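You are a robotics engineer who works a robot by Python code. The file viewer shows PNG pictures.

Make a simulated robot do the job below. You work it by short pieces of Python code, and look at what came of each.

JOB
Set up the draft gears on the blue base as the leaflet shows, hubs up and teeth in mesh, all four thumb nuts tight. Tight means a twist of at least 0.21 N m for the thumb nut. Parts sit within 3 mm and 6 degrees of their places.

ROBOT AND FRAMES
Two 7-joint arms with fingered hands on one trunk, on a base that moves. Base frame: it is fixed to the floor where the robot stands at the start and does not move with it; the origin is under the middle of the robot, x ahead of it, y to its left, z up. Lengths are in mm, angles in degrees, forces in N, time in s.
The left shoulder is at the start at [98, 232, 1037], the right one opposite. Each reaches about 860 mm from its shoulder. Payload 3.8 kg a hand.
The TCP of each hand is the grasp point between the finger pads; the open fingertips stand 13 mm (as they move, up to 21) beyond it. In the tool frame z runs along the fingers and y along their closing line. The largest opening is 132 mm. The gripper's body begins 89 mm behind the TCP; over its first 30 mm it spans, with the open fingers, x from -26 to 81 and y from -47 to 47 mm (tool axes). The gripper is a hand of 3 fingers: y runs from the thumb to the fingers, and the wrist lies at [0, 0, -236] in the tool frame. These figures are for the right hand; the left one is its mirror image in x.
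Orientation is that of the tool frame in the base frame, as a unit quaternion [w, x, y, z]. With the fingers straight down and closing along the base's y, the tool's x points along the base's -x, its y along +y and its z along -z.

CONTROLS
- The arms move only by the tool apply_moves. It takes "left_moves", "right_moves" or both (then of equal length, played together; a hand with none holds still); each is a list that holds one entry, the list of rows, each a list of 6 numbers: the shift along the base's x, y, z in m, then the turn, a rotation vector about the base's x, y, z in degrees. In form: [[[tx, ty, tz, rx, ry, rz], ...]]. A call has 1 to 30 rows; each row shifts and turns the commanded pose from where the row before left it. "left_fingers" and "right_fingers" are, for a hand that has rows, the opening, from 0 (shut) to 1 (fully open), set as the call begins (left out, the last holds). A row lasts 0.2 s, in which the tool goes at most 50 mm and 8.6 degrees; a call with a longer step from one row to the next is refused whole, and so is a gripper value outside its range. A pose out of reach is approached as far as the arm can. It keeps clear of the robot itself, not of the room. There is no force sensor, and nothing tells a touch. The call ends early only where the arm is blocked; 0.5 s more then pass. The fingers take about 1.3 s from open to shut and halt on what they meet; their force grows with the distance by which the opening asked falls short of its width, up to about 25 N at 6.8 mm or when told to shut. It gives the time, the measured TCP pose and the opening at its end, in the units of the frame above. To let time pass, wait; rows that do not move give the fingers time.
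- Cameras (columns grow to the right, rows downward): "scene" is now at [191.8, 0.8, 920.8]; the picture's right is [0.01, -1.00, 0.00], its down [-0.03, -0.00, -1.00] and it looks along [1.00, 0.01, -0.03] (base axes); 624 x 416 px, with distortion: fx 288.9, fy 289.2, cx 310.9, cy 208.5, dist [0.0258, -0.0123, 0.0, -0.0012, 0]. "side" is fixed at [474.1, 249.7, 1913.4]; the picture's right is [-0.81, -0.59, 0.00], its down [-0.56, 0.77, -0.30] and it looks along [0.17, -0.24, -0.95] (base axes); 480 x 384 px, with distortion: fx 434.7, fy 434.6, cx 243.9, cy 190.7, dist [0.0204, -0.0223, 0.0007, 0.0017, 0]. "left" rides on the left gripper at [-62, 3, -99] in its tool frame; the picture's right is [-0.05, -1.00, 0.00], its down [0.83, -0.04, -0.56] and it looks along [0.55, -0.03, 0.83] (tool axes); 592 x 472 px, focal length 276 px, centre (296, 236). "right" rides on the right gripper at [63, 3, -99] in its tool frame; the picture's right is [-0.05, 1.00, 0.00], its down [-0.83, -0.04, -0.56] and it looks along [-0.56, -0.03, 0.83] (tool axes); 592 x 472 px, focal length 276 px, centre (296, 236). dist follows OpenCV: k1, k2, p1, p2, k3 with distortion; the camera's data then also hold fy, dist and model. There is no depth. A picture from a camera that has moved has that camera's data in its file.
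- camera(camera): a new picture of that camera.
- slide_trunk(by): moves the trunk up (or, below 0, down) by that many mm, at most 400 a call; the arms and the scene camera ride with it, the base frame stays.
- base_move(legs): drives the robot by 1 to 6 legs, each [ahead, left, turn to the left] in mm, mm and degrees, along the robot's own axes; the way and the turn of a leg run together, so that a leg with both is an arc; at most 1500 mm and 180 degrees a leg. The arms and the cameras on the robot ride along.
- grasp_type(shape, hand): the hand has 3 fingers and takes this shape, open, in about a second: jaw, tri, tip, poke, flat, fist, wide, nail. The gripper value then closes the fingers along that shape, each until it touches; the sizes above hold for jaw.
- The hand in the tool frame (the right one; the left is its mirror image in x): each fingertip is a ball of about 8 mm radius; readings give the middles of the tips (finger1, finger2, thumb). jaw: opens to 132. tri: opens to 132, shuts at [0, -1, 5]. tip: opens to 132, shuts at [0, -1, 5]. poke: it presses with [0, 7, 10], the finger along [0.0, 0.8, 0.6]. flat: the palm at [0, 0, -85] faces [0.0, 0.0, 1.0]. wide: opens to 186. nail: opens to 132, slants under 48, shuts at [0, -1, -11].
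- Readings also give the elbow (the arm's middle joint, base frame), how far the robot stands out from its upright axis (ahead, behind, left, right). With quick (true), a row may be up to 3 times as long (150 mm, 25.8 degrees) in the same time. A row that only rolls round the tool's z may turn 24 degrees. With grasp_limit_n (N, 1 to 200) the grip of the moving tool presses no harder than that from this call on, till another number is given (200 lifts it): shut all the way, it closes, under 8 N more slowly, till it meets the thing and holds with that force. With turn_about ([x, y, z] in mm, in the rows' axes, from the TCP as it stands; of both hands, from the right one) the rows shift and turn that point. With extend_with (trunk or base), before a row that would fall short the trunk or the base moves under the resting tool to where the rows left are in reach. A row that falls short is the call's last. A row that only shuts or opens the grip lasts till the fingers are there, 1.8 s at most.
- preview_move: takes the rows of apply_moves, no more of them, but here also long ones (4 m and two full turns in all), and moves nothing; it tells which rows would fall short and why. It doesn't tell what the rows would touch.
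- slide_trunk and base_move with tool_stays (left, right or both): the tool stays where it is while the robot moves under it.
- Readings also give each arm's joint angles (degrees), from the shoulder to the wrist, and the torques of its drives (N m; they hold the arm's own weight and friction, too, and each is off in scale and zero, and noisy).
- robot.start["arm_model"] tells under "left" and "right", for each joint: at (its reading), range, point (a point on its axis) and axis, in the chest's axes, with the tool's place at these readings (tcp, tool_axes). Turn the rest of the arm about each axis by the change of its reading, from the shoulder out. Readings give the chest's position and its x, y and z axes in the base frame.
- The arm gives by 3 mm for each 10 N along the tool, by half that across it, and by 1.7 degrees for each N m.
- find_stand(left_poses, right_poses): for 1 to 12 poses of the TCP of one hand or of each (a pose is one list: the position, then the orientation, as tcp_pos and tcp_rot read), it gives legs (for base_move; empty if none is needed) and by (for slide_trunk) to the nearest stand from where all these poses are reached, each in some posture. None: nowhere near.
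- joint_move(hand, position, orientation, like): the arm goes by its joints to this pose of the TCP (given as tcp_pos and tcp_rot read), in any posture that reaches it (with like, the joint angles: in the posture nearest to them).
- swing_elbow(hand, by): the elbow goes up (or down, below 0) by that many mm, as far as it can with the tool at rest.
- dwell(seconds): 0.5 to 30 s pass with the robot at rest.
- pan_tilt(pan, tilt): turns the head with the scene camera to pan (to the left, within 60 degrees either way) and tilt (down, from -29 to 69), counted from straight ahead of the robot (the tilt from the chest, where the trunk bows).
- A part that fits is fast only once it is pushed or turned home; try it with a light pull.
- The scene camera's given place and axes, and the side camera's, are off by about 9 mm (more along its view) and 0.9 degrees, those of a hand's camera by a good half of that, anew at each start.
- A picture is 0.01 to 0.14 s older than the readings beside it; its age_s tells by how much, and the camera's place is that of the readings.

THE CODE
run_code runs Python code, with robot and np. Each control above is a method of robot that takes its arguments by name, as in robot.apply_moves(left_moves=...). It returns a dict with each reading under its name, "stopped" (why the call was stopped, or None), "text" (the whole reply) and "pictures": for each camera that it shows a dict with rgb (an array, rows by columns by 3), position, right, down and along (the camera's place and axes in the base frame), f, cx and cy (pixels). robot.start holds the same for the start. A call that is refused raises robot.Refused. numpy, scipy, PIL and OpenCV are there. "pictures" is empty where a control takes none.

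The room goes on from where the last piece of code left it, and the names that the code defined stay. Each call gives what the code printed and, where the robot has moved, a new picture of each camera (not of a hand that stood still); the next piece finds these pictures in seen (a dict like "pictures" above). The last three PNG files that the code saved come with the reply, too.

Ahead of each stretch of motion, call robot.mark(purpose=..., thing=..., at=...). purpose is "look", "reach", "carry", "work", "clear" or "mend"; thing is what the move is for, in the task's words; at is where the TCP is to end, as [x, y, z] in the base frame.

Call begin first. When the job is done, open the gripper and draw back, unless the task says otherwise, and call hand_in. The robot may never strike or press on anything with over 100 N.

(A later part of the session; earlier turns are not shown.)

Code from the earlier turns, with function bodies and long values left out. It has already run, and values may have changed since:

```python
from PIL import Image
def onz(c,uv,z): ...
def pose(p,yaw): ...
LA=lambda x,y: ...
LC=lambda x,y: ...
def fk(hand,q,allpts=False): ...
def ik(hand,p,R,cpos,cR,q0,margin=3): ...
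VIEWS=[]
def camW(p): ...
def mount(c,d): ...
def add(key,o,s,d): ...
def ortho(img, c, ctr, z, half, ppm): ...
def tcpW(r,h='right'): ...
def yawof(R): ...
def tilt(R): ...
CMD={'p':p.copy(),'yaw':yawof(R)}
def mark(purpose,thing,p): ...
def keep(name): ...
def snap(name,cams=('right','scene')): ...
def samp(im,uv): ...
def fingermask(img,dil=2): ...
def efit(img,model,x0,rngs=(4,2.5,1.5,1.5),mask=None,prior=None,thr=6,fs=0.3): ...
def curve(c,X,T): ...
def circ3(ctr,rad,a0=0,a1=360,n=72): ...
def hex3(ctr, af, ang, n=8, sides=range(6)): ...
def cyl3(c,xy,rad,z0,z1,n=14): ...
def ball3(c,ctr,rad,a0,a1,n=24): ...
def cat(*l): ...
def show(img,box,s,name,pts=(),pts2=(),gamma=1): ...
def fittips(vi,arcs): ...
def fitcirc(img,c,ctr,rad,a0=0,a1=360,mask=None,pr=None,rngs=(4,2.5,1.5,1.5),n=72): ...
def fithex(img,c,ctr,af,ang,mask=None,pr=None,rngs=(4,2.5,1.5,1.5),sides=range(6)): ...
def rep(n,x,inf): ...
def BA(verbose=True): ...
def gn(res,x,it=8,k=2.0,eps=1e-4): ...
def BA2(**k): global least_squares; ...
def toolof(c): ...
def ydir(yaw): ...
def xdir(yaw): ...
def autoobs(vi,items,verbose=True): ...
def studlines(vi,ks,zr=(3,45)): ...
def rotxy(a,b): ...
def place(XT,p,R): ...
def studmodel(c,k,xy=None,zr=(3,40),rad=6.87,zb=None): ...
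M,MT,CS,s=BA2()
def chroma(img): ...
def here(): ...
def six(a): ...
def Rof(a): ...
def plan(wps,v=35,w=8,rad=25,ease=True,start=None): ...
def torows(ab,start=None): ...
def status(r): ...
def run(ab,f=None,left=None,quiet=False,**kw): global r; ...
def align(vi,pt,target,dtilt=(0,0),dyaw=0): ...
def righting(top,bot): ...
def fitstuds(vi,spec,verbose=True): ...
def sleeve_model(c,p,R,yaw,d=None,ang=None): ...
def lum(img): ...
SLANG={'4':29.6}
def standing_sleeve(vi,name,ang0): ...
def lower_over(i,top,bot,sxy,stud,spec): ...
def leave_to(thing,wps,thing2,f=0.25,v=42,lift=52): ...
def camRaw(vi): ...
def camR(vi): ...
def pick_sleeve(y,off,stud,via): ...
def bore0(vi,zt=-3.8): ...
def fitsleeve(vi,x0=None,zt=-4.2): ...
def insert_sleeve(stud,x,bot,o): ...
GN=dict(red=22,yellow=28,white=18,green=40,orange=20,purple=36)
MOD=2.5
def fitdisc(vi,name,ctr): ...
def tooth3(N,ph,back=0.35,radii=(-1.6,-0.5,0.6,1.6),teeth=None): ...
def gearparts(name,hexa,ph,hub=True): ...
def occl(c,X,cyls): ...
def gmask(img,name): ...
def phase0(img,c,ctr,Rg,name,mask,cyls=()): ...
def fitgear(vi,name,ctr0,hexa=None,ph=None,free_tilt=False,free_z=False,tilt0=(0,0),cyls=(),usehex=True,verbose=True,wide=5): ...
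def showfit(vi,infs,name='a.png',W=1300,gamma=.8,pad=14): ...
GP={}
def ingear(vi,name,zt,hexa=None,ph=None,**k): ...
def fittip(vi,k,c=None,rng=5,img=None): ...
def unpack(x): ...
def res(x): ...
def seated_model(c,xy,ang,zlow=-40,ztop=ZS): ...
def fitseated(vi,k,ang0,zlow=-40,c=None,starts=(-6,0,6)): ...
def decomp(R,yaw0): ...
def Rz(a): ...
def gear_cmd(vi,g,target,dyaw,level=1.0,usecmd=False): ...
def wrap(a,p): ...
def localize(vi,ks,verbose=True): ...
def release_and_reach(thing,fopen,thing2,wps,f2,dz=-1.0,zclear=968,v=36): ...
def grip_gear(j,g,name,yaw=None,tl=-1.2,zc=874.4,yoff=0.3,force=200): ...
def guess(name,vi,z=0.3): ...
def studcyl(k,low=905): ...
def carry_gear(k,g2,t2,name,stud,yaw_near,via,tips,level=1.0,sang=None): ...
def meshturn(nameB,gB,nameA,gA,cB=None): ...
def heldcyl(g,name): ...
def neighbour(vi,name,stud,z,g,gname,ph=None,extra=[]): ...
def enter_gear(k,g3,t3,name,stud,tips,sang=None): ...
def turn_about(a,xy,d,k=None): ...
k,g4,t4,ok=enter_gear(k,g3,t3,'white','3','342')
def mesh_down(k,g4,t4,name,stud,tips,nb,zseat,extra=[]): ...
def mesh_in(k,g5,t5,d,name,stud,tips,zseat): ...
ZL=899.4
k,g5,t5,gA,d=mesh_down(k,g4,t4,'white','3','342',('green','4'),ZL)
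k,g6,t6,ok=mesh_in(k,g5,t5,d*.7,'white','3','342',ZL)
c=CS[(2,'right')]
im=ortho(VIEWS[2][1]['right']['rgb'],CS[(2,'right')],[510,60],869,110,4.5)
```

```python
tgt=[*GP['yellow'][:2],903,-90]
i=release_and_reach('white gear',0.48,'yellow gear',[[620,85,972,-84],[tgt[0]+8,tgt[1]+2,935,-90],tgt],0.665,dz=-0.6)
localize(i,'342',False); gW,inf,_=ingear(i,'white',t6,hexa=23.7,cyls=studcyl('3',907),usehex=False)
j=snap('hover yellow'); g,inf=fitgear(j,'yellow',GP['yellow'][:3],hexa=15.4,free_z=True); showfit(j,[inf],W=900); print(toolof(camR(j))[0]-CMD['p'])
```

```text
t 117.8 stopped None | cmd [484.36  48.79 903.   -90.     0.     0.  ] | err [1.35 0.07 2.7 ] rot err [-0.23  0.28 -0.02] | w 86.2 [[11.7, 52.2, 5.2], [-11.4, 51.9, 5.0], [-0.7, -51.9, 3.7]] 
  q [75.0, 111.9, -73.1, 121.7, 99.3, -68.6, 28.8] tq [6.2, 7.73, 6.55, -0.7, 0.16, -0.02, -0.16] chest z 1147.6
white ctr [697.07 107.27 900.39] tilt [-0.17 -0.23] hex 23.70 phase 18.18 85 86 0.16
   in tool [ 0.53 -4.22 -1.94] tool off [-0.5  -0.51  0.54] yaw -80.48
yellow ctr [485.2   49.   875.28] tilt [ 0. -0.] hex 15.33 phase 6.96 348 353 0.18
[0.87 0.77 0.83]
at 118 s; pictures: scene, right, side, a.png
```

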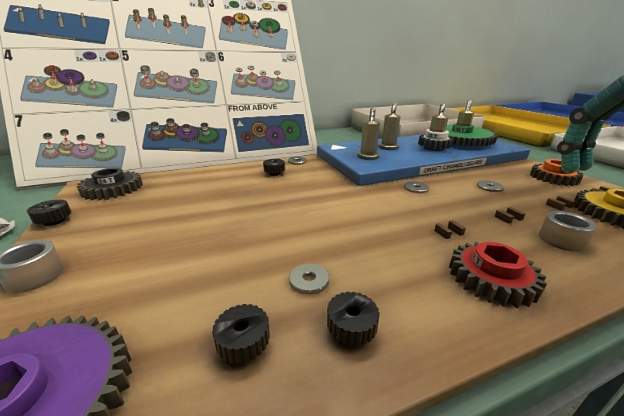

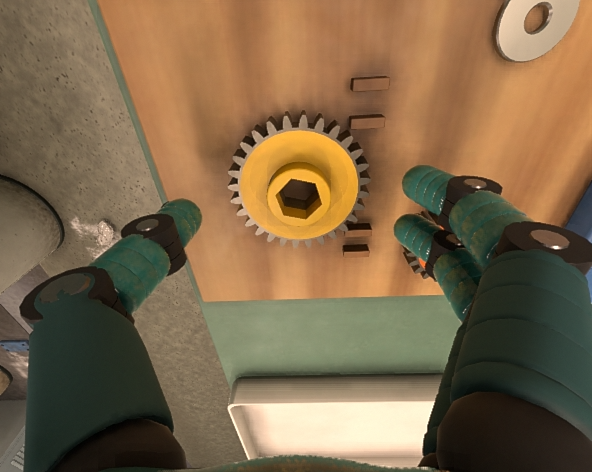

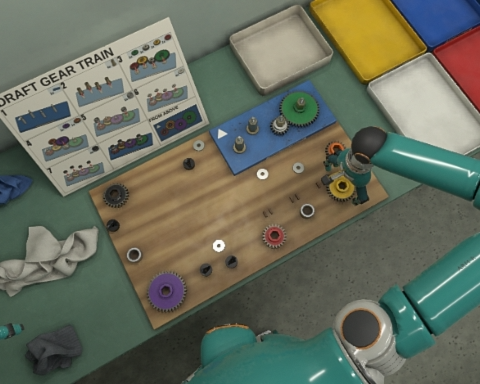

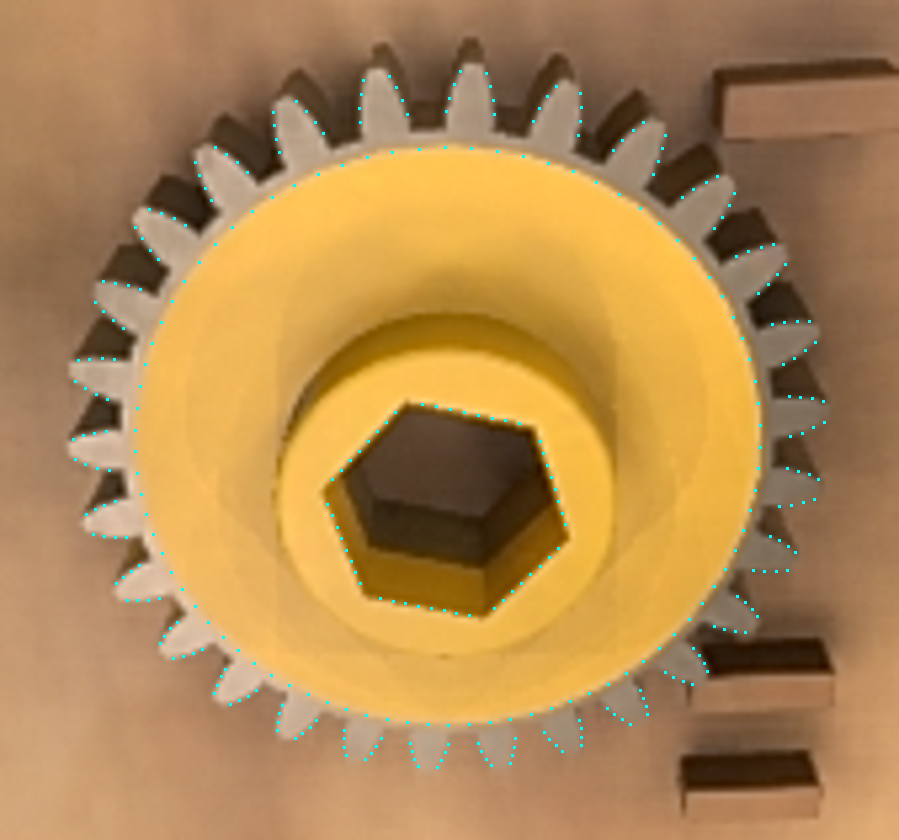

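```python
def grip_gear(j,g,name,yaw=None,tl=-1.2,zc=874.4,yoff=-1.5,force=200):
    pT,RT=toolof(camR(j)); a=here(); a[3]=a[3] if yaw is None else yaw
    a[:2]+=(np.r_[g[:2],0]-yoff*ydir(a[3])-pT)[:2]; a[2]=zc; a[4:6]=tl*xdir(a[3])[:2]
    mark('reach',name+' gear',a)
    run(plan([a+[0,0,6,0,0,0],a],v=10,rad=3))
    i=snap('at '+name); g0,inf,t0=ingear(i,name,[0,yoff-.3,0.3],hexa=g[5])
    assert -1.8<t0[2]<1.9 and abs(t0[0])<2.5 and abs(t0[1]-yoff)<2.5,'not in place'
    run([here()],f=0,grasp_limit_n=force,quiet=True); run([here()]*2,f=0)
    mark('carry',name+' gear',here()+[0,0,12,0,0,0])
    a=here(); run([a+[0,0,z,0,0,0] for z in (1,3,7,12)])
    k=snap('lift '+name); g2,inf,t2=ingear(k,name,guess(name,k),hexa=g0[5]); showfit(k,[inf],W=1000,pad=40)
    return k,g2,t2,inf
k,g2,t2,inf=grip_gear(j,g,'yellow',tl=-0.9,zc=874.0)
```

```text
t 119.2 stopped None | cmd [485.83  48.23 874.   -90.     0.    -0.9 ] | err [ 1.5  -0.49  1.2 ] rot err [-0.3   0.   -0.02] | w 86.3 [[11.7, 52.2, 5.2], [-11.4, 51.9, 5.0], [-0.7, -51.9, 3.7]] 
  q [71.9, 110.2, -75.1, 121.4, 95.6, -63.3, 29.8] tq [5.71, 8.23, 6.09, -0.13, 0.08, 0.16, -0.11] chest z 1147.6
yellow ctr [484.58  50.03 875.01] tilt [ 0.23 -0.17] hex 15.65 phase 6.88 344 354 0.20
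   in tool [ 1.61 -2.77 -0.25] tool off [1.52 0.18 0.8 ] yaw -90.1
t 121.0 stopped None | cmd [485.83  48.23 874.   -90.     0.    -0.9 ] | err [ 1.24 -0.39  1.4 ] rot err [-0.24  0.1  -0.02] | w 64.6 [[11.9, 37.6, 5.0], [-12.1, 38.9, 4.9], [-0.3, -44.2, 3.4]] 
  q [71.9, 110.2, -75.0, 121.5, 95.6, -63.4, 29.9] tq [6.02, 8.0, 6.41, -0.41, 0.12, 0.18, -0.1] chest z 1147.6
t 122.8 stopped None | cmd [485.83  48.23 886.   -90.     0.    -0.9 ] | err [0.58 0.07 1.  ] rot err [-0.1  -0.12 -0.02] | w 64.5 [[11.9, 37.6, 5.0], [-12.1, 38.9, 4.9], [-0.3, -44.2, 3.4]] 
  q [72.6, 111.3, -74.0, 122.0, 96.9, -64.6, 29.5] tq [6.4, 9.77, 7.12, -0.29, 0.0, 0.17, -0.09] chest z 1147.6
yellow ctr [485.18  50.63 886.57] tilt [ 0.77 -0.21] hex 16.13 phase 7.91 313 329 0.20
   in tool [ 2.31 -1.81 -0.01] tool off [1.16 0.09 0.59] yaw -90.08
at 123 s; pictures: scene, right, side, a.png
```

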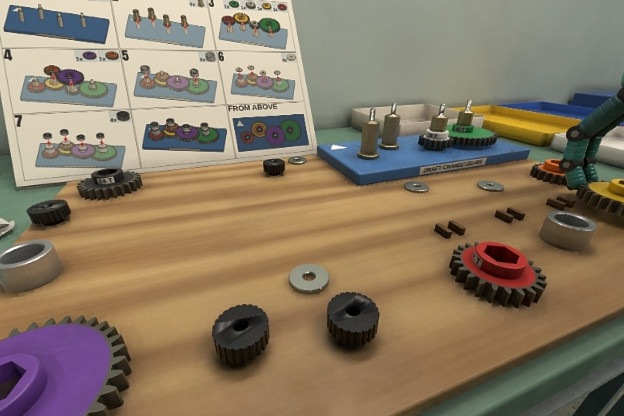

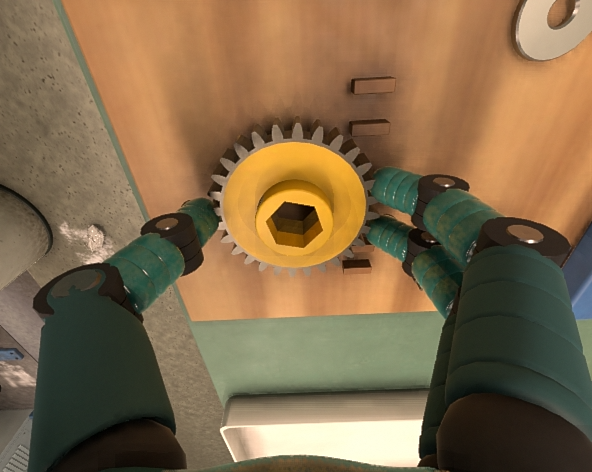

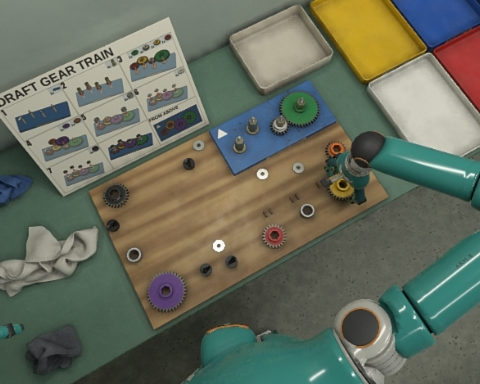

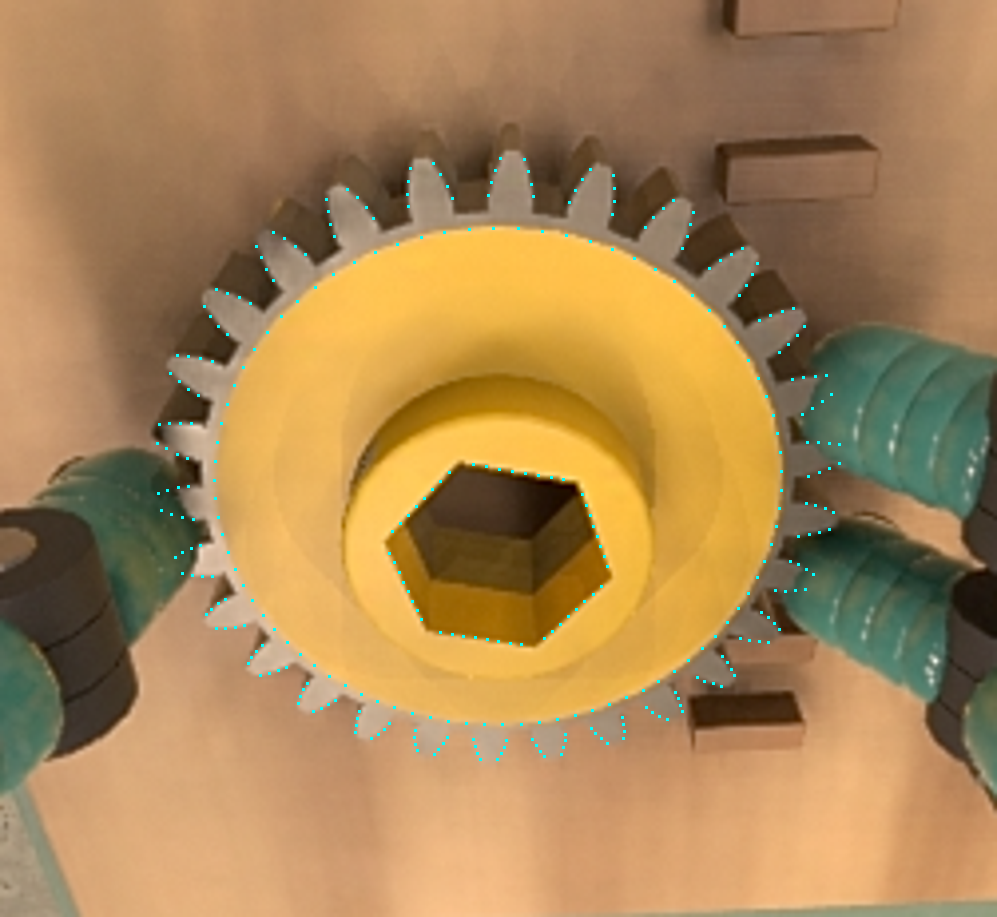

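```python
xs,_=fitseated(len(VIEWS)-1-[v[0] for v in VIEWS][::-1].index('white on'),'2',30); SLANG['2']=xs[2]
g2[3:5]-=[.25,-.15]
k,g3,t3=carry_gear(k,g2,t2,'yellow','2',-80,[(570,95,968,.45),(705,158,975,.95)],'2134')
```

```text
view 51 sleeve 2 d [-0.1   0.17] ang 30.1 89 90
[729.07 168.16 947.54 -76.04  -0.31  -0.94]
t 126.5 stopped None | cmd [729.07 168.16 947.54 -76.04  -0.31  -0.94] | err [ 1.82  0.58 -0.74] rot err [0.12 0.01 0.06] | w 64.5 [[11.9, 37.6, 5.0], [-12.1, 38.9, 4.9], [-0.3, -44.2, 3.4]] 
  q [94.4, 63.9, -70.4, 70.9, 93.0, -89.8, 14.3] tq [17.3, 7.66, 8.04, 0.08, 0.1, 0.07, -0.15] chest z 1149.0
  tip 2 [0.67 1.67] 2.99 37 40 True
  tip 1 [0.3 1.6] 3.35 24 35 False
  tip 3 [0.45 1.2 ] 3.2 40 40 True
  tip 4 [0.67 0.18] 2.89 40 40 True
  camera shift [-0.55 -2.1  -0.63  0.05  0.01 -0.02] true-cmd [ 0.8  -0.43 -0.59]
yellow ctr [727.68 169.67 946.86] tilt [0.55 0.23] hex 30.42 phase 9.18 298 317 0.18
   in tool [ 2.42 -1.67  0.05] tool off [ 0.8  -0.43 -0.59] yaw -76.11
stud - gear [-0.42 -0.01]
at 127 s; pictures: scene, right, side, a.png
```

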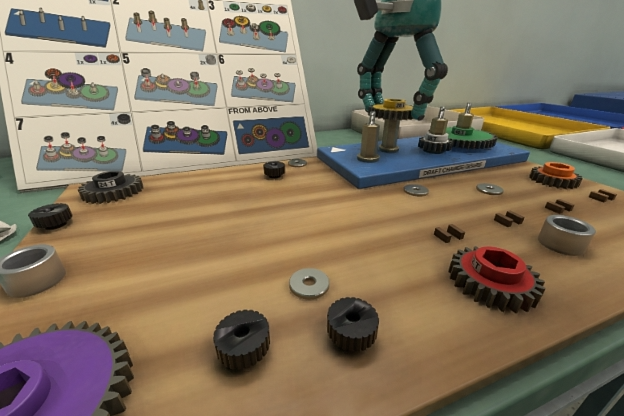

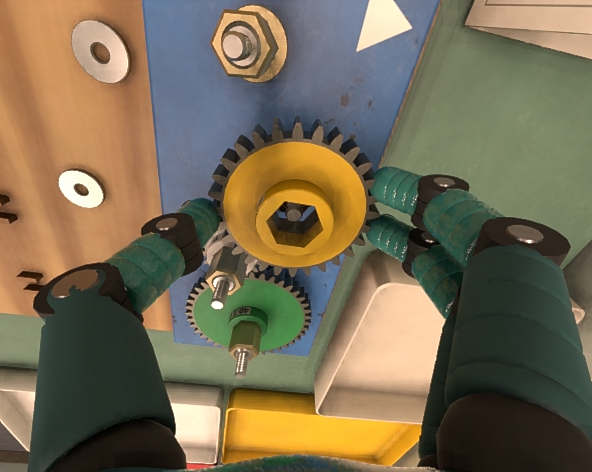

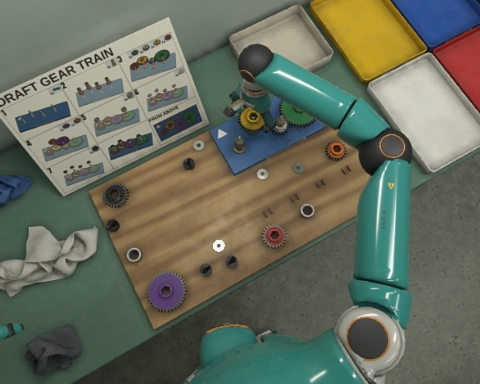

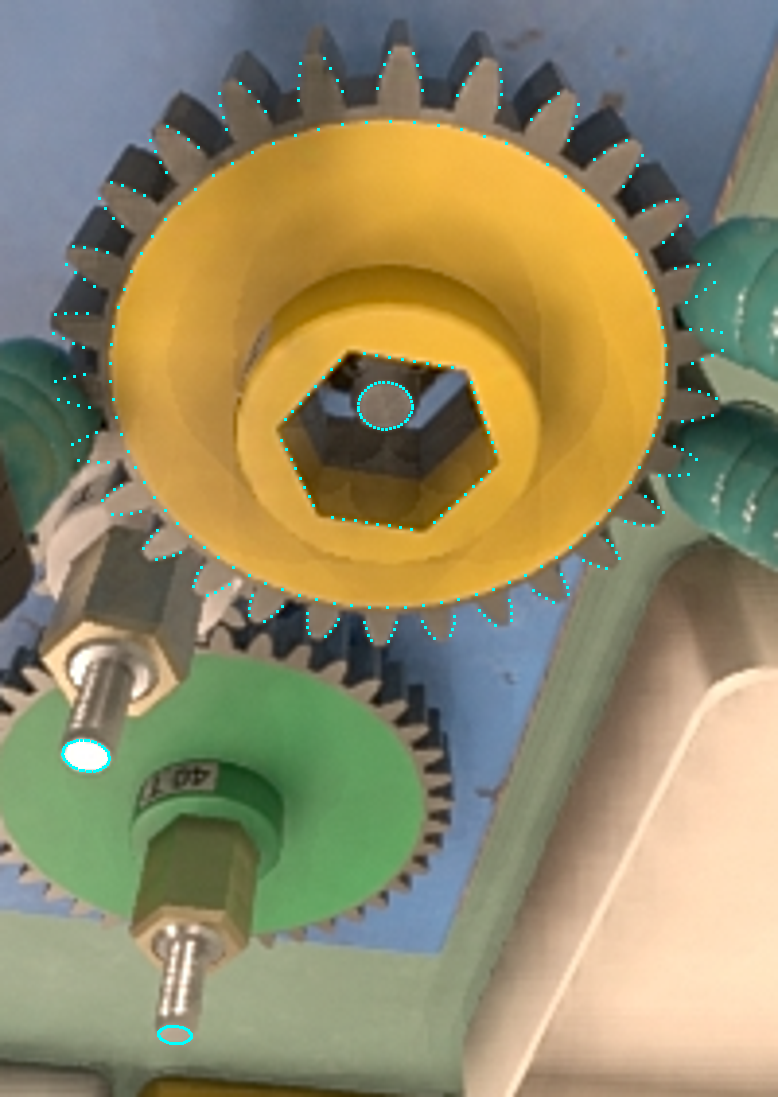

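```python
xs,_=fitseated(k,'1',30); SLANG['1']=xs[2]
k,g4,t4,ok=enter_gear(k,g3,t3,'yellow','2','2134')
if ok:
    a=here()+[0,0,ZL-g4[2],0,0,0]; mark('carry','yellow gear',a)
    run(plan([a],v=8))
    k=snap('yellow down'); localize(k,'234'); g6,inf,t6=ingear(k,'yellow',t4,hexa=30.2,ph=g4[6],cyls=studcyl('2',907),usehex=False); showfit(k,[inf],pad=50)
```

```text
view 60 sleeve 1 d [-0.15  0.25] ang 36.6 91 95
t 128.4 stopped None | cmd [728.64 168.14 937.94 -76.37  -0.31  -0.94] | err [ 1.35  0.4  -0.14] rot err [0.12 0.01 0.39] | w 64.5 [[11.9, 37.6, 5.0], [-12.1, 38.9, 4.9], [-0.3, -44.2, 3.4]] 
  q [93.4, 63.7, -70.4, 71.2, 92.6, -88.9, 14.5] tq [18.23, 7.43, 7.95, 0.02, 0.11, 0.05, -0.15] chest z 1149.0
  tip 2 [0.69 0.94] 3.04 40 40 True
  tip 1 [0.41 1.44] 2.99 40 40 True
  tip 3 [0.44 0.4 ] 3.12 40 40 True
  tip 4 [ 0.65 -0.6 ] 2.98 40 40 True
  camera shift [-0.54 -1.53 -0.79  0.04  0.01 -0.02] true-cmd [ 0.57 -0.75 -0.74]
yellow ctr [727.01 169.37 937.1 ] tilt [0.52 0.13] hex 30.42 phase 9.21 283 308 0.20
   in tool [ 2.45 -1.66  0.05] tool off [ 0.57 -0.75 -0.74] yaw -76.09
entered True
t 130.1 stopped None | cmd [728.64 168.14 900.23 -76.37  -0.31  -0.94] | err [1.58 0.39 1.97] rot err [0.12 0.01 0.39] | w 64.2 [[11.9, 37.6, 5.0], [-12.1, 38.9, 4.9], [-0.5, -43.0, 4.3]] 
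  q [91.9, 63.5, -73.2, 71.7, 92.6, -84.5, 14.7] tq [17.26, 7.33, 8.07, -0.13, -0.03, 0.15, -0.15] chest z 1147.2
  tip 2 [1.17 2.33] 2.93 37 38 True
  tip 3 [1.41 3.38] 2.95 40 40 True
  tip 4 [ 1.37 -1.7 ] 3.83 28 36 False
  camera shift [-1.34 -1.61  0.65 -0.05  0.02  0.07] true-cmd [ 0.51 -0.99  1.55]
yellow ctr [727.02 169.17 901.5 ] tilt [ 0.03 -0.01] hex 30.20 phase 9.14 166 174 0.19
   in tool [ 2.48 -1.58  0.25] tool off [ 0.51 -0.99  1.55] yaw -76.15
at 130 s; pictures: scene, right, side, a.png
```

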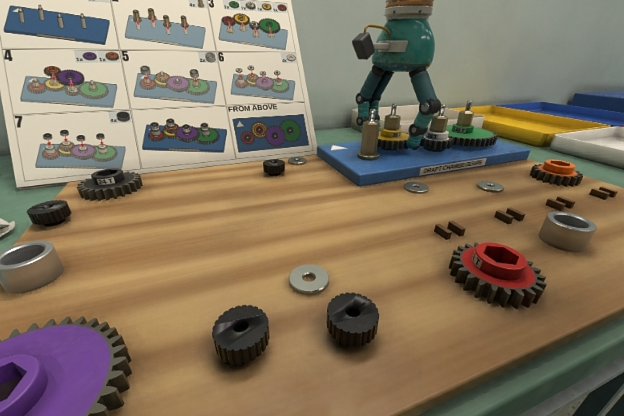

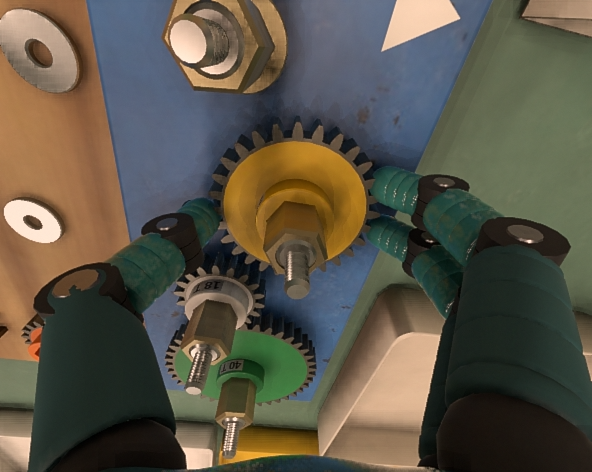

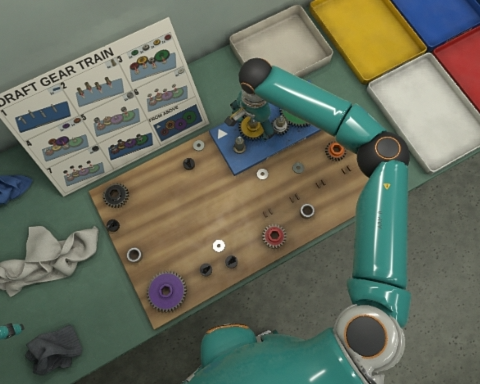

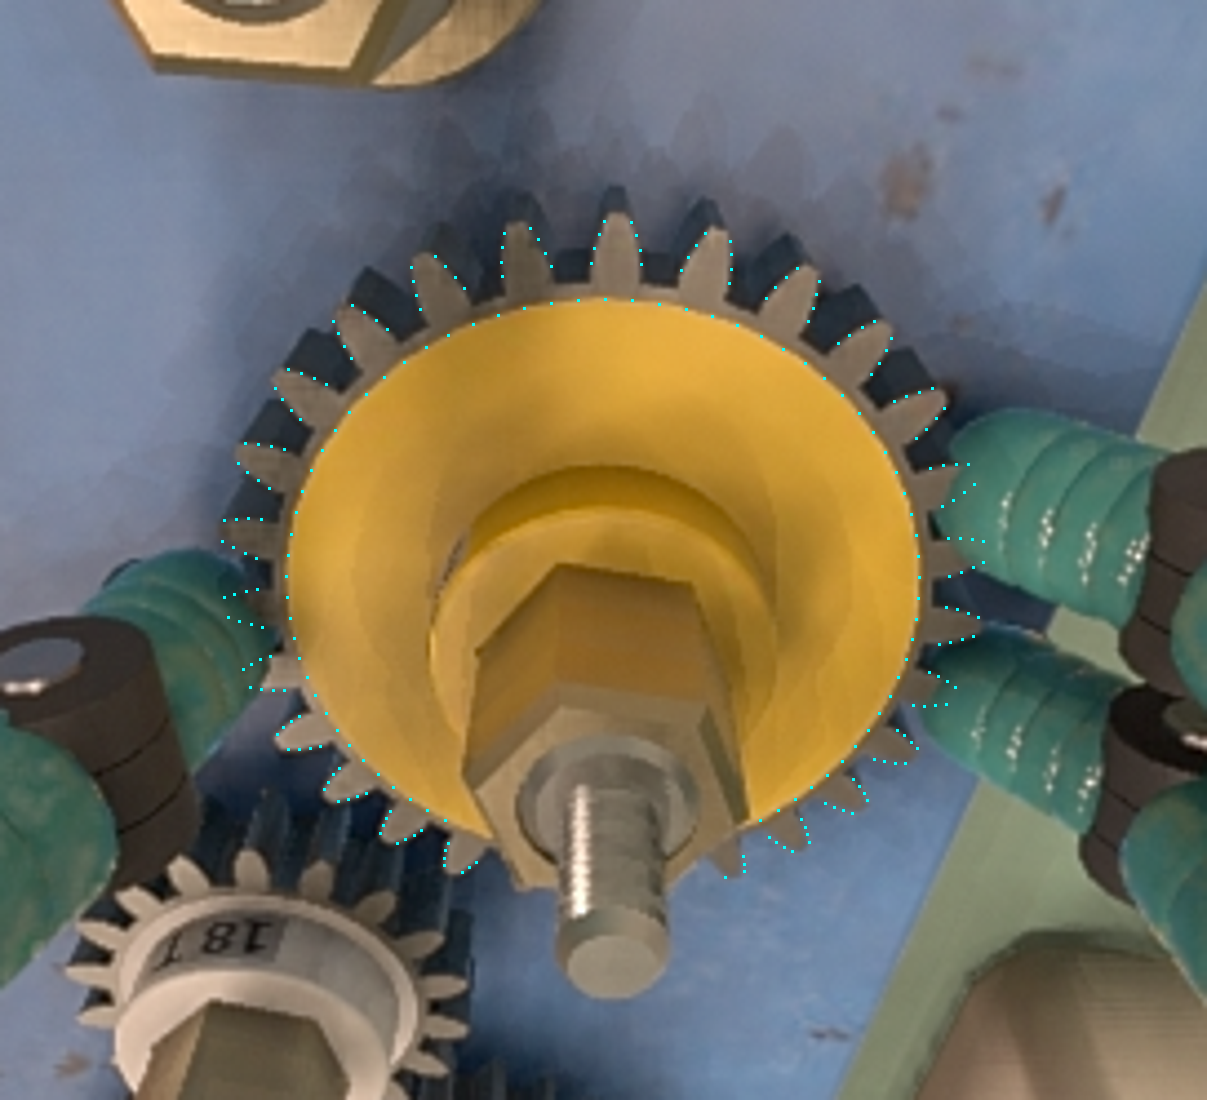

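```python
tgt=[*GP['red'][:2],903,-58]
ab=plan([here()+[0,0,75,0,0,0],[600,215,972,-68],[tgt[0]+8,tgt[1]-2,935,-58],tgt],v=36); print(robot.preview_move(right_moves=[torows(ab)])['text'][:300])
i=release_and_reach('yellow gear',0.655,'red gear',[[600,215,972,-68],[tgt[0]+8,tgt[1]-2,935,-58],tgt],0.55,dz=-2.0)
localize(i,'23',False); gY,inf,_=ingear(i,'yellow',t6,hexa=30.2,cyls=studcyl('2',907),usehex=False)
j=snap('hover red'); g,inf=fitgear(j,'red',GP['red'][:3],hexa=27.9,free_z=True); showfit(j,[inf],W=900); print(toolof(camR(j))[0]-CMD['p'])
```

```text
every row is in reach
right fingertips at the last pose, as now bent (base frame): [[562.0, 55.0, 899.0], [566.0, 31.0, 899.0], [483.0, 33.0, 900.0]]
t 136.4 stopped None | cmd [457.87 259.49 903.   -58.     0.     0.  ] | err [2.04 0.49 1.  ] rot err [-0.25 -0.05  0.27] | w 72.0 [[11.7, 43.4, 5.2], [-11.7, 44.3, 4.6], [-0.3, -45.3, 3.7]] 
  q [87.0, 83.6, -70.6, 140.8, 89.9, -81.0, 45.8] tq [8.93, 5.74, 5.96, 0.31, 0.15, 0.08, -0.17] chest z 1146.0
yellow ctr [726.87 169.46 899.9 ] tilt [-0.02 -0.13] hex 30.20 phase 9.21 201 209 0.19
   in tool [ 2.38 -1.51 -1.21] tool off [ 0.28 -0.62  0.49] yaw -76.07
red ctr [458.14 260.27 875.  ] tilt [0. 0.] hex 27.94 phase 12.38 277 283 0.15
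[2.71 1.57 0.51]
at 136 s; pictures: scene, right, side, a.png
```

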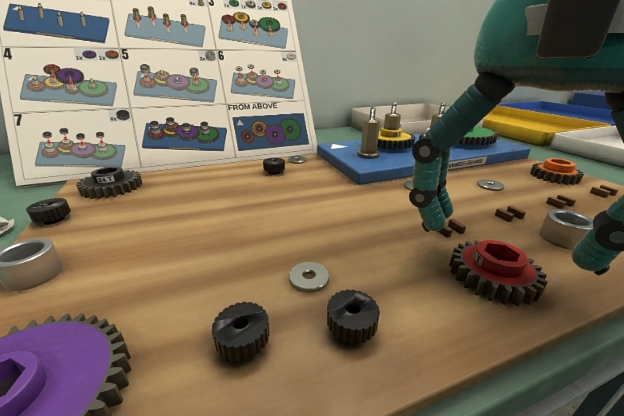

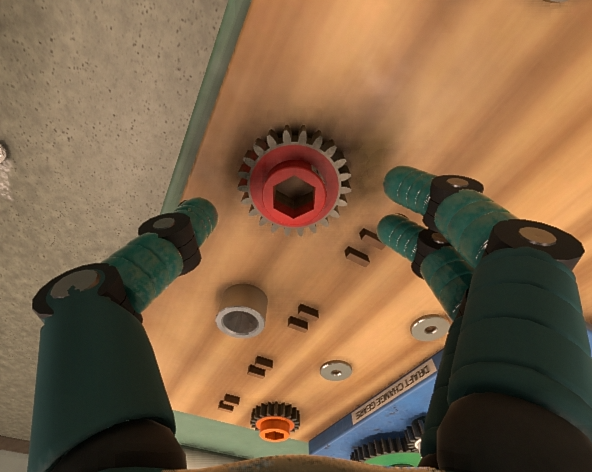

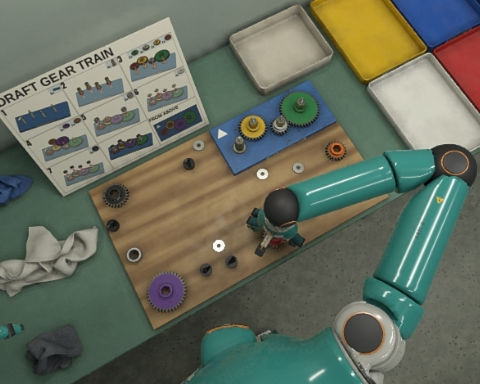

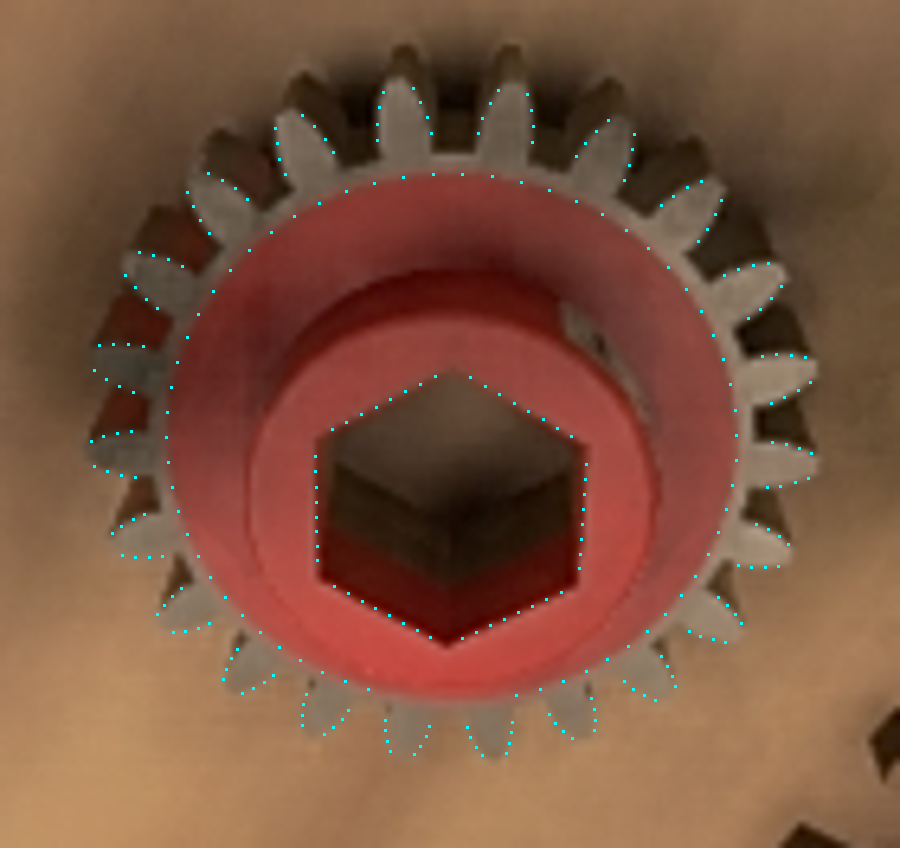

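```python
k,g2,t2,inf=grip_gear(j,g,'red',tl=-1.1,zc=874.3)
```

```text
t 137.6 stopped None | cmd [456.7  259.5  874.3  -58.     0.58  -0.93] | err [ 1.02 -1.22  2.  ] rot err [-0.16  0.33  0.11] | w 72.0 [[11.7, 43.4, 5.2], [-11.7, 44.3, 4.6], [-0.3, -45.3, 3.7]] 
  q [82.8, 82.9, -72.5, 141.2, 83.6, -78.2, 46.5] tq [8.37, 5.17, 5.44, 0.6, -0.01, 0.01, -0.17] chest z 1146.0
red ctr [457.14 259.79 874.44] tilt [0.54 0.31] hex 28.80 phase 12.25 266 275 0.17
   in tool [ 1.21 -0.28  0.63] tool off [ 1.31 -0.59  0.78] yaw -57.9
t 139.2 stopped None | cmd [456.7  259.5  874.3  -58.     0.58  -0.93] | err [0.69 0.18 1.7 ] rot err [-0.31  0.25  0.19] | w 53.4 [[12.5, 31.7, 5.2], [-11.7, 32.8, 5.0], [0.4, -38.4, 3.9]] 
  q [82.9, 82.6, -72.5, 141.1, 83.7, -78.4, 46.7] tq [8.39, 5.25, 5.37, 0.42, -0.22, 0.31, -0.12] chest z 1146.0
t 140.5 stopped None | cmd [456.7  259.5  886.3  -58.     0.58  -0.93] | err [0.66 0.49 1.  ] rot err [-0.23  0.11  0.19] | w 49.9 [[12.7, 31.2, 4.5], [-12.0, 31.0, 5.3], [-0.4, -34.4, 4.4]] 
  q [84.0, 83.2, -72.9, 141.4, 84.9, -78.2, 46.4] tq [10.21, 6.38, 6.59, 0.98, 0.03, 0.07, -0.09] chest z 1148.9
red ctr [455.43 261.3  886.82] tilt [0.51 0.05] hex 24.50 phase 8.95 235 253 0.18
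   in tool [ 2.26 -1.45 -0.06] tool off [1.16 0.66 0.49] yaw -57.68
at 141 s; pictures: scene, right, side, a.png
```

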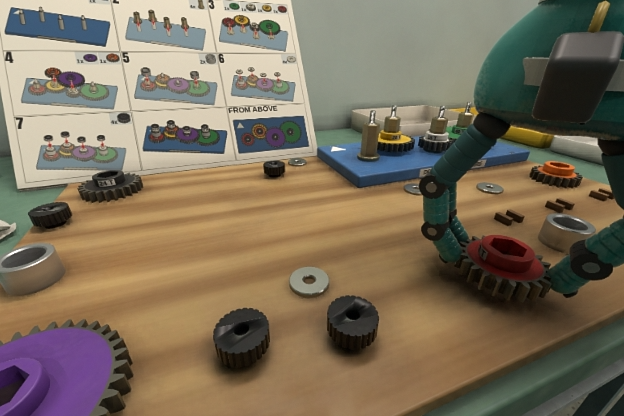

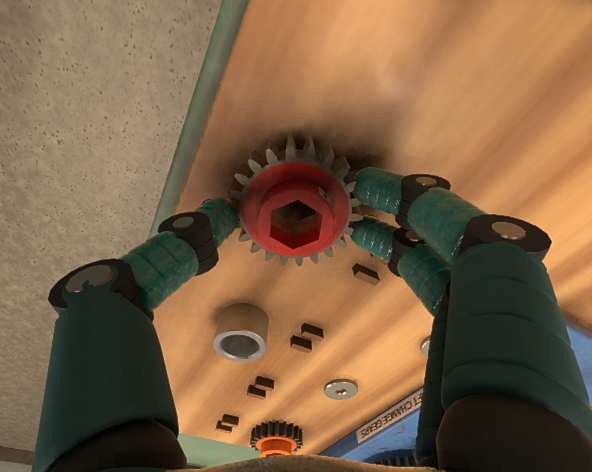

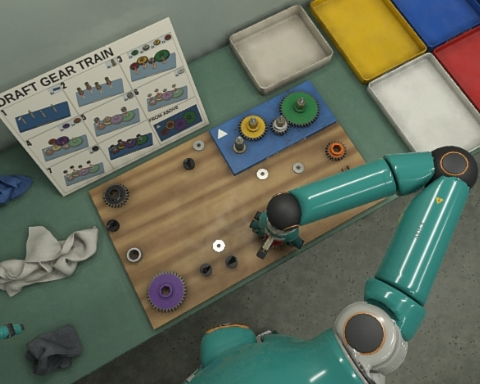

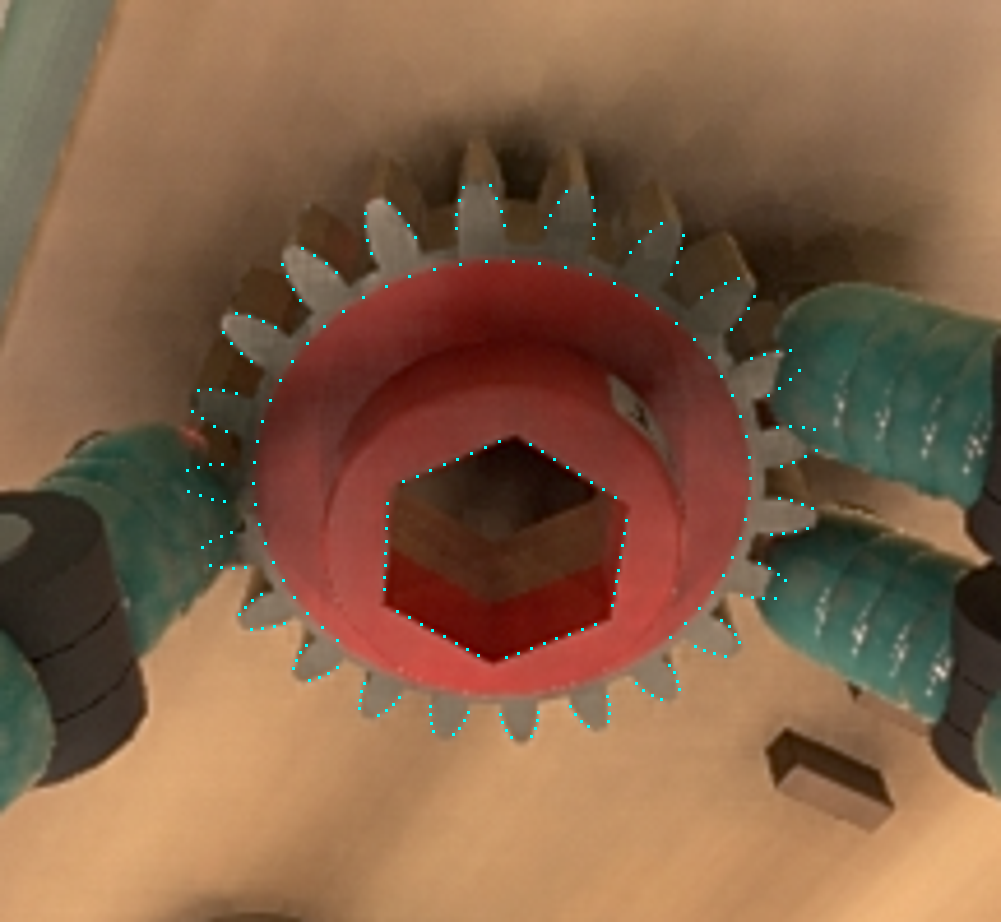

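```python
g2[3:5]-=[.45,.25]
k,g3,t3=carry_gear(k,g2,t2,'red','1',-55,[(560,245,962,.4),(675,228,975,.95)],'123')
```

```text
[699.92 224.08 947.46 -45.89   0.66  -0.61]
t 144.5 stopped None | cmd [699.92 224.08 947.46 -45.89   0.66  -0.61] | err [0.77 1.28 1.34] rot err [-0.15 -0.42  0.15] | w 49.9 [[12.7, 31.2, 4.5], [-12.0, 31.0, 5.3], [-0.4, -34.4, 4.4]] 
  q [95.1, 64.3, -70.3, 82.9, 93.9, -89.3, -4.2] tq [16.31, 6.86, 8.18, 0.4, 0.12, 0.1, -0.09] chest z 1149.0
  tip 1 [-0.08  1.71] 2.99 36 40 True
  tip 2 [0.1  1.81] 2.95 40 40 True
  tip 3 [0.12 1.89] 2.98 40 40 True
  camera shift [ 0.05 -1.58  0.11 -0.01  0.   -0.08] true-cmd [1.29 0.09 0.84]
red ctr [698.53 224.96 948.56] tilt [0.52 0.26] hex 36.93 phase 4.51 192 221 0.23
   in tool [ 2.43 -1.37 -0.29] tool off [1.29 0.09 0.84] yaw -45.85
stud - gear [-0.73 -0.58]
at 145 s; pictures: scene, right, side, a.png
```

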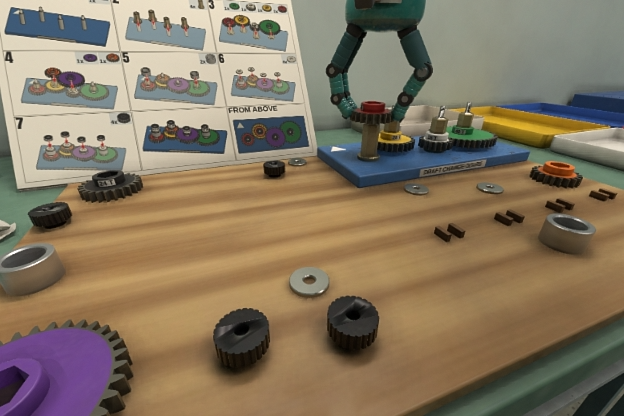

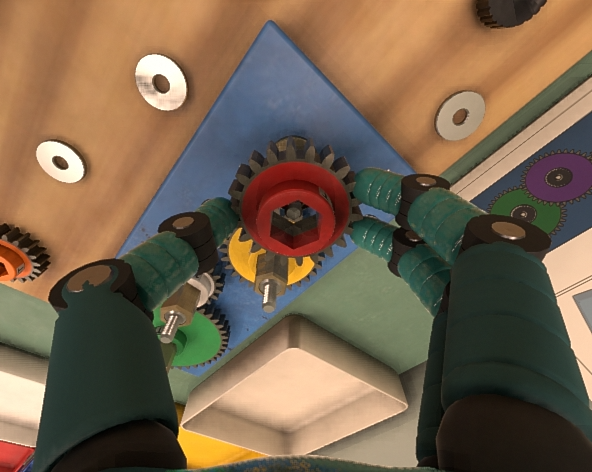

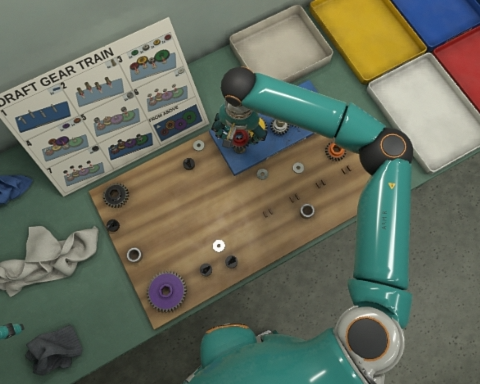

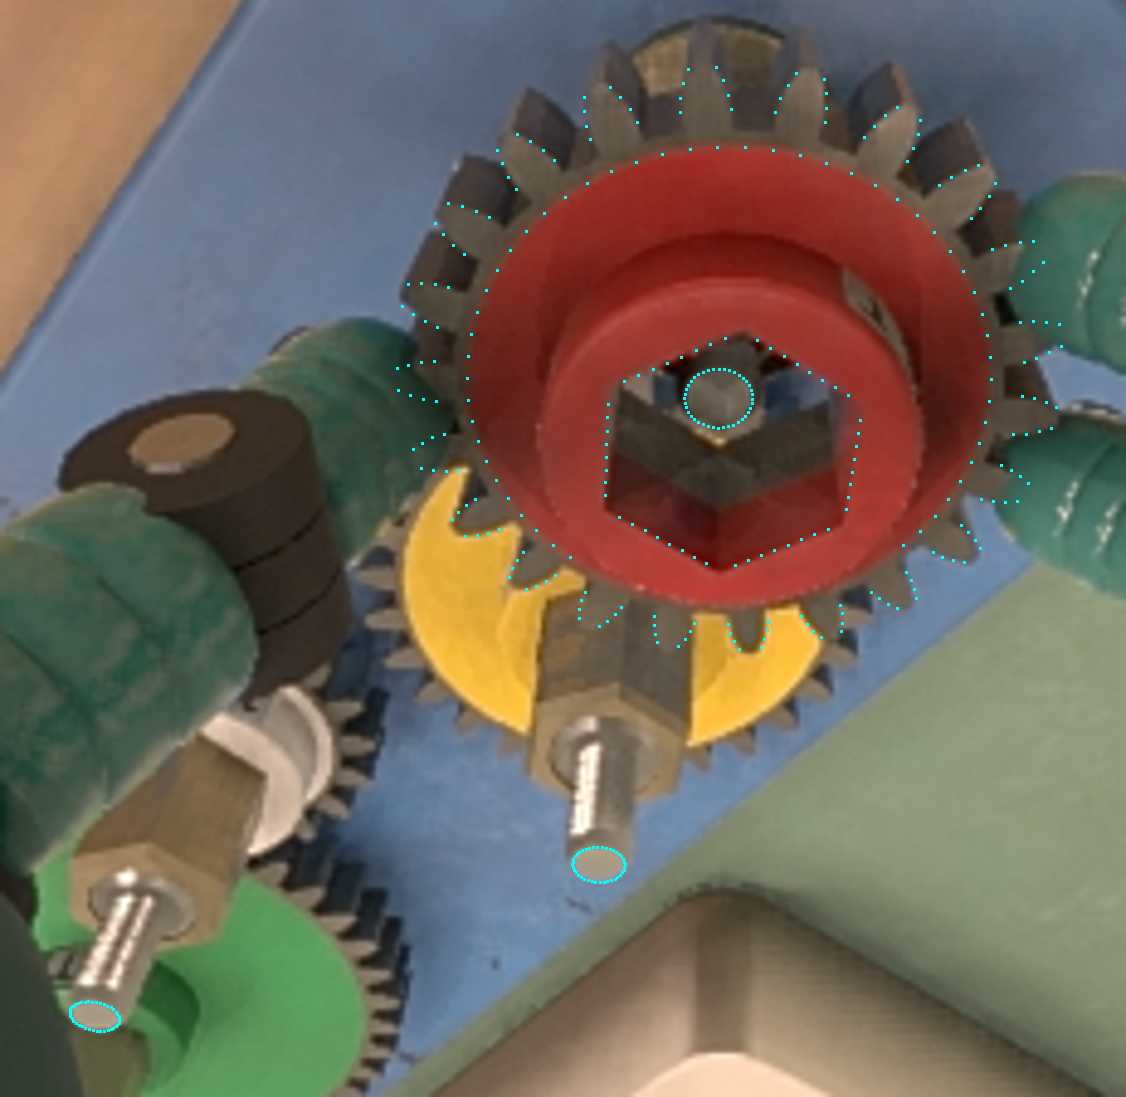

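```python
ZL=899.6
k,g4,t4,ok=enter_gear(k,g3,t3,'red','1','123')
assert ok
gA,inf=neighbour(k,'yellow','2',ZL,g4,'red'); assert abs(gA[6]-9.2)<1.0
k,g5,t5,gA,d=mesh_down(k,g4,t4,'red','1','123',('yellow','2'),ZL)
```

```text
t 145.9 stopped None | cmd [699.19 223.49 937.86 -46.2    0.66  -0.61] | err [-0.12  0.89  1.44] rot err [-0.15 -0.42  0.46] | w 49.9 [[12.7, 31.2, 4.5], [-12.0, 31.0, 5.3], [-0.4, -34.4, 4.4]] 
  q [94.0, 64.4, -70.4, 83.4, 93.4, -88.4, -4.1] tq [15.98, 7.09, 7.64, 0.35, 0.0, -0.16, -0.12] chest z 1148.9
  tip 1 [-0.15  0.18] 3.01 40 40 True
  tip 2 [-0.29  0.65] 2.95 40 40 True
  tip 3 [-0.    1.29] 3.0 22 22 True
  camera shift [-0.13  0.23  0.68 -0.03 -0.   -0.06] true-cmd [ 0.71 -0.33  1.55]
red ctr [697.27 224.   939.77] tilt [0.33 0.19] hex 36.25 phase 4.48 189 225 0.25
   in tool [ 2.44 -1.29 -0.39] tool off [ 0.71 -0.33  1.55] yaw -45.84
entered True
yellow ctr [727.18 169.04 899.6 ] tilt [ 0. -0.] hex 0.00 phase 9.15 129 138 0.21
yellow ctr [727.18 169.04 899.6 ] tilt [ 0. -0.] hex 0.00 phase 9.15 129 138 0.21
turn -0.31779881428850454
t 147.3 stopped None | cmd [699.19 223.47 912.69 -46.52   0.65  -0.62] | err [-0.42  1.31  0.41] rot err [-0.13 -0.3   0.21] | w 49.9 [[12.7, 31.2, 4.5], [-12.0, 31.0, 5.3], [-0.4, -34.4, 4.4]] 
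  q [91.6, 63.6, -70.8, 83.5, 91.8, -86.0, -3.4] tq [16.07, 7.15, 7.65, 0.67, 0.25, 0.02, -0.12] chest z 1149.0
red ctr [697.45 224.24 913.35] tilt [-0.06 -0.18] hex 35.94 phase 4.04 110 126 0.19
   in tool [ 2.33 -1.34  0.05] tool off [0.84 0.   0.75] yaw -46.33
yellow ctr [727.25 169.03 899.6 ] tilt [-0. -0.] hex 0.00 phase 9.02 180 187 0.19
left to turn -0.16347065993489773 = -0.07846028427247848 mm
at 147 s; pictures: scene, right, side, a.png
```

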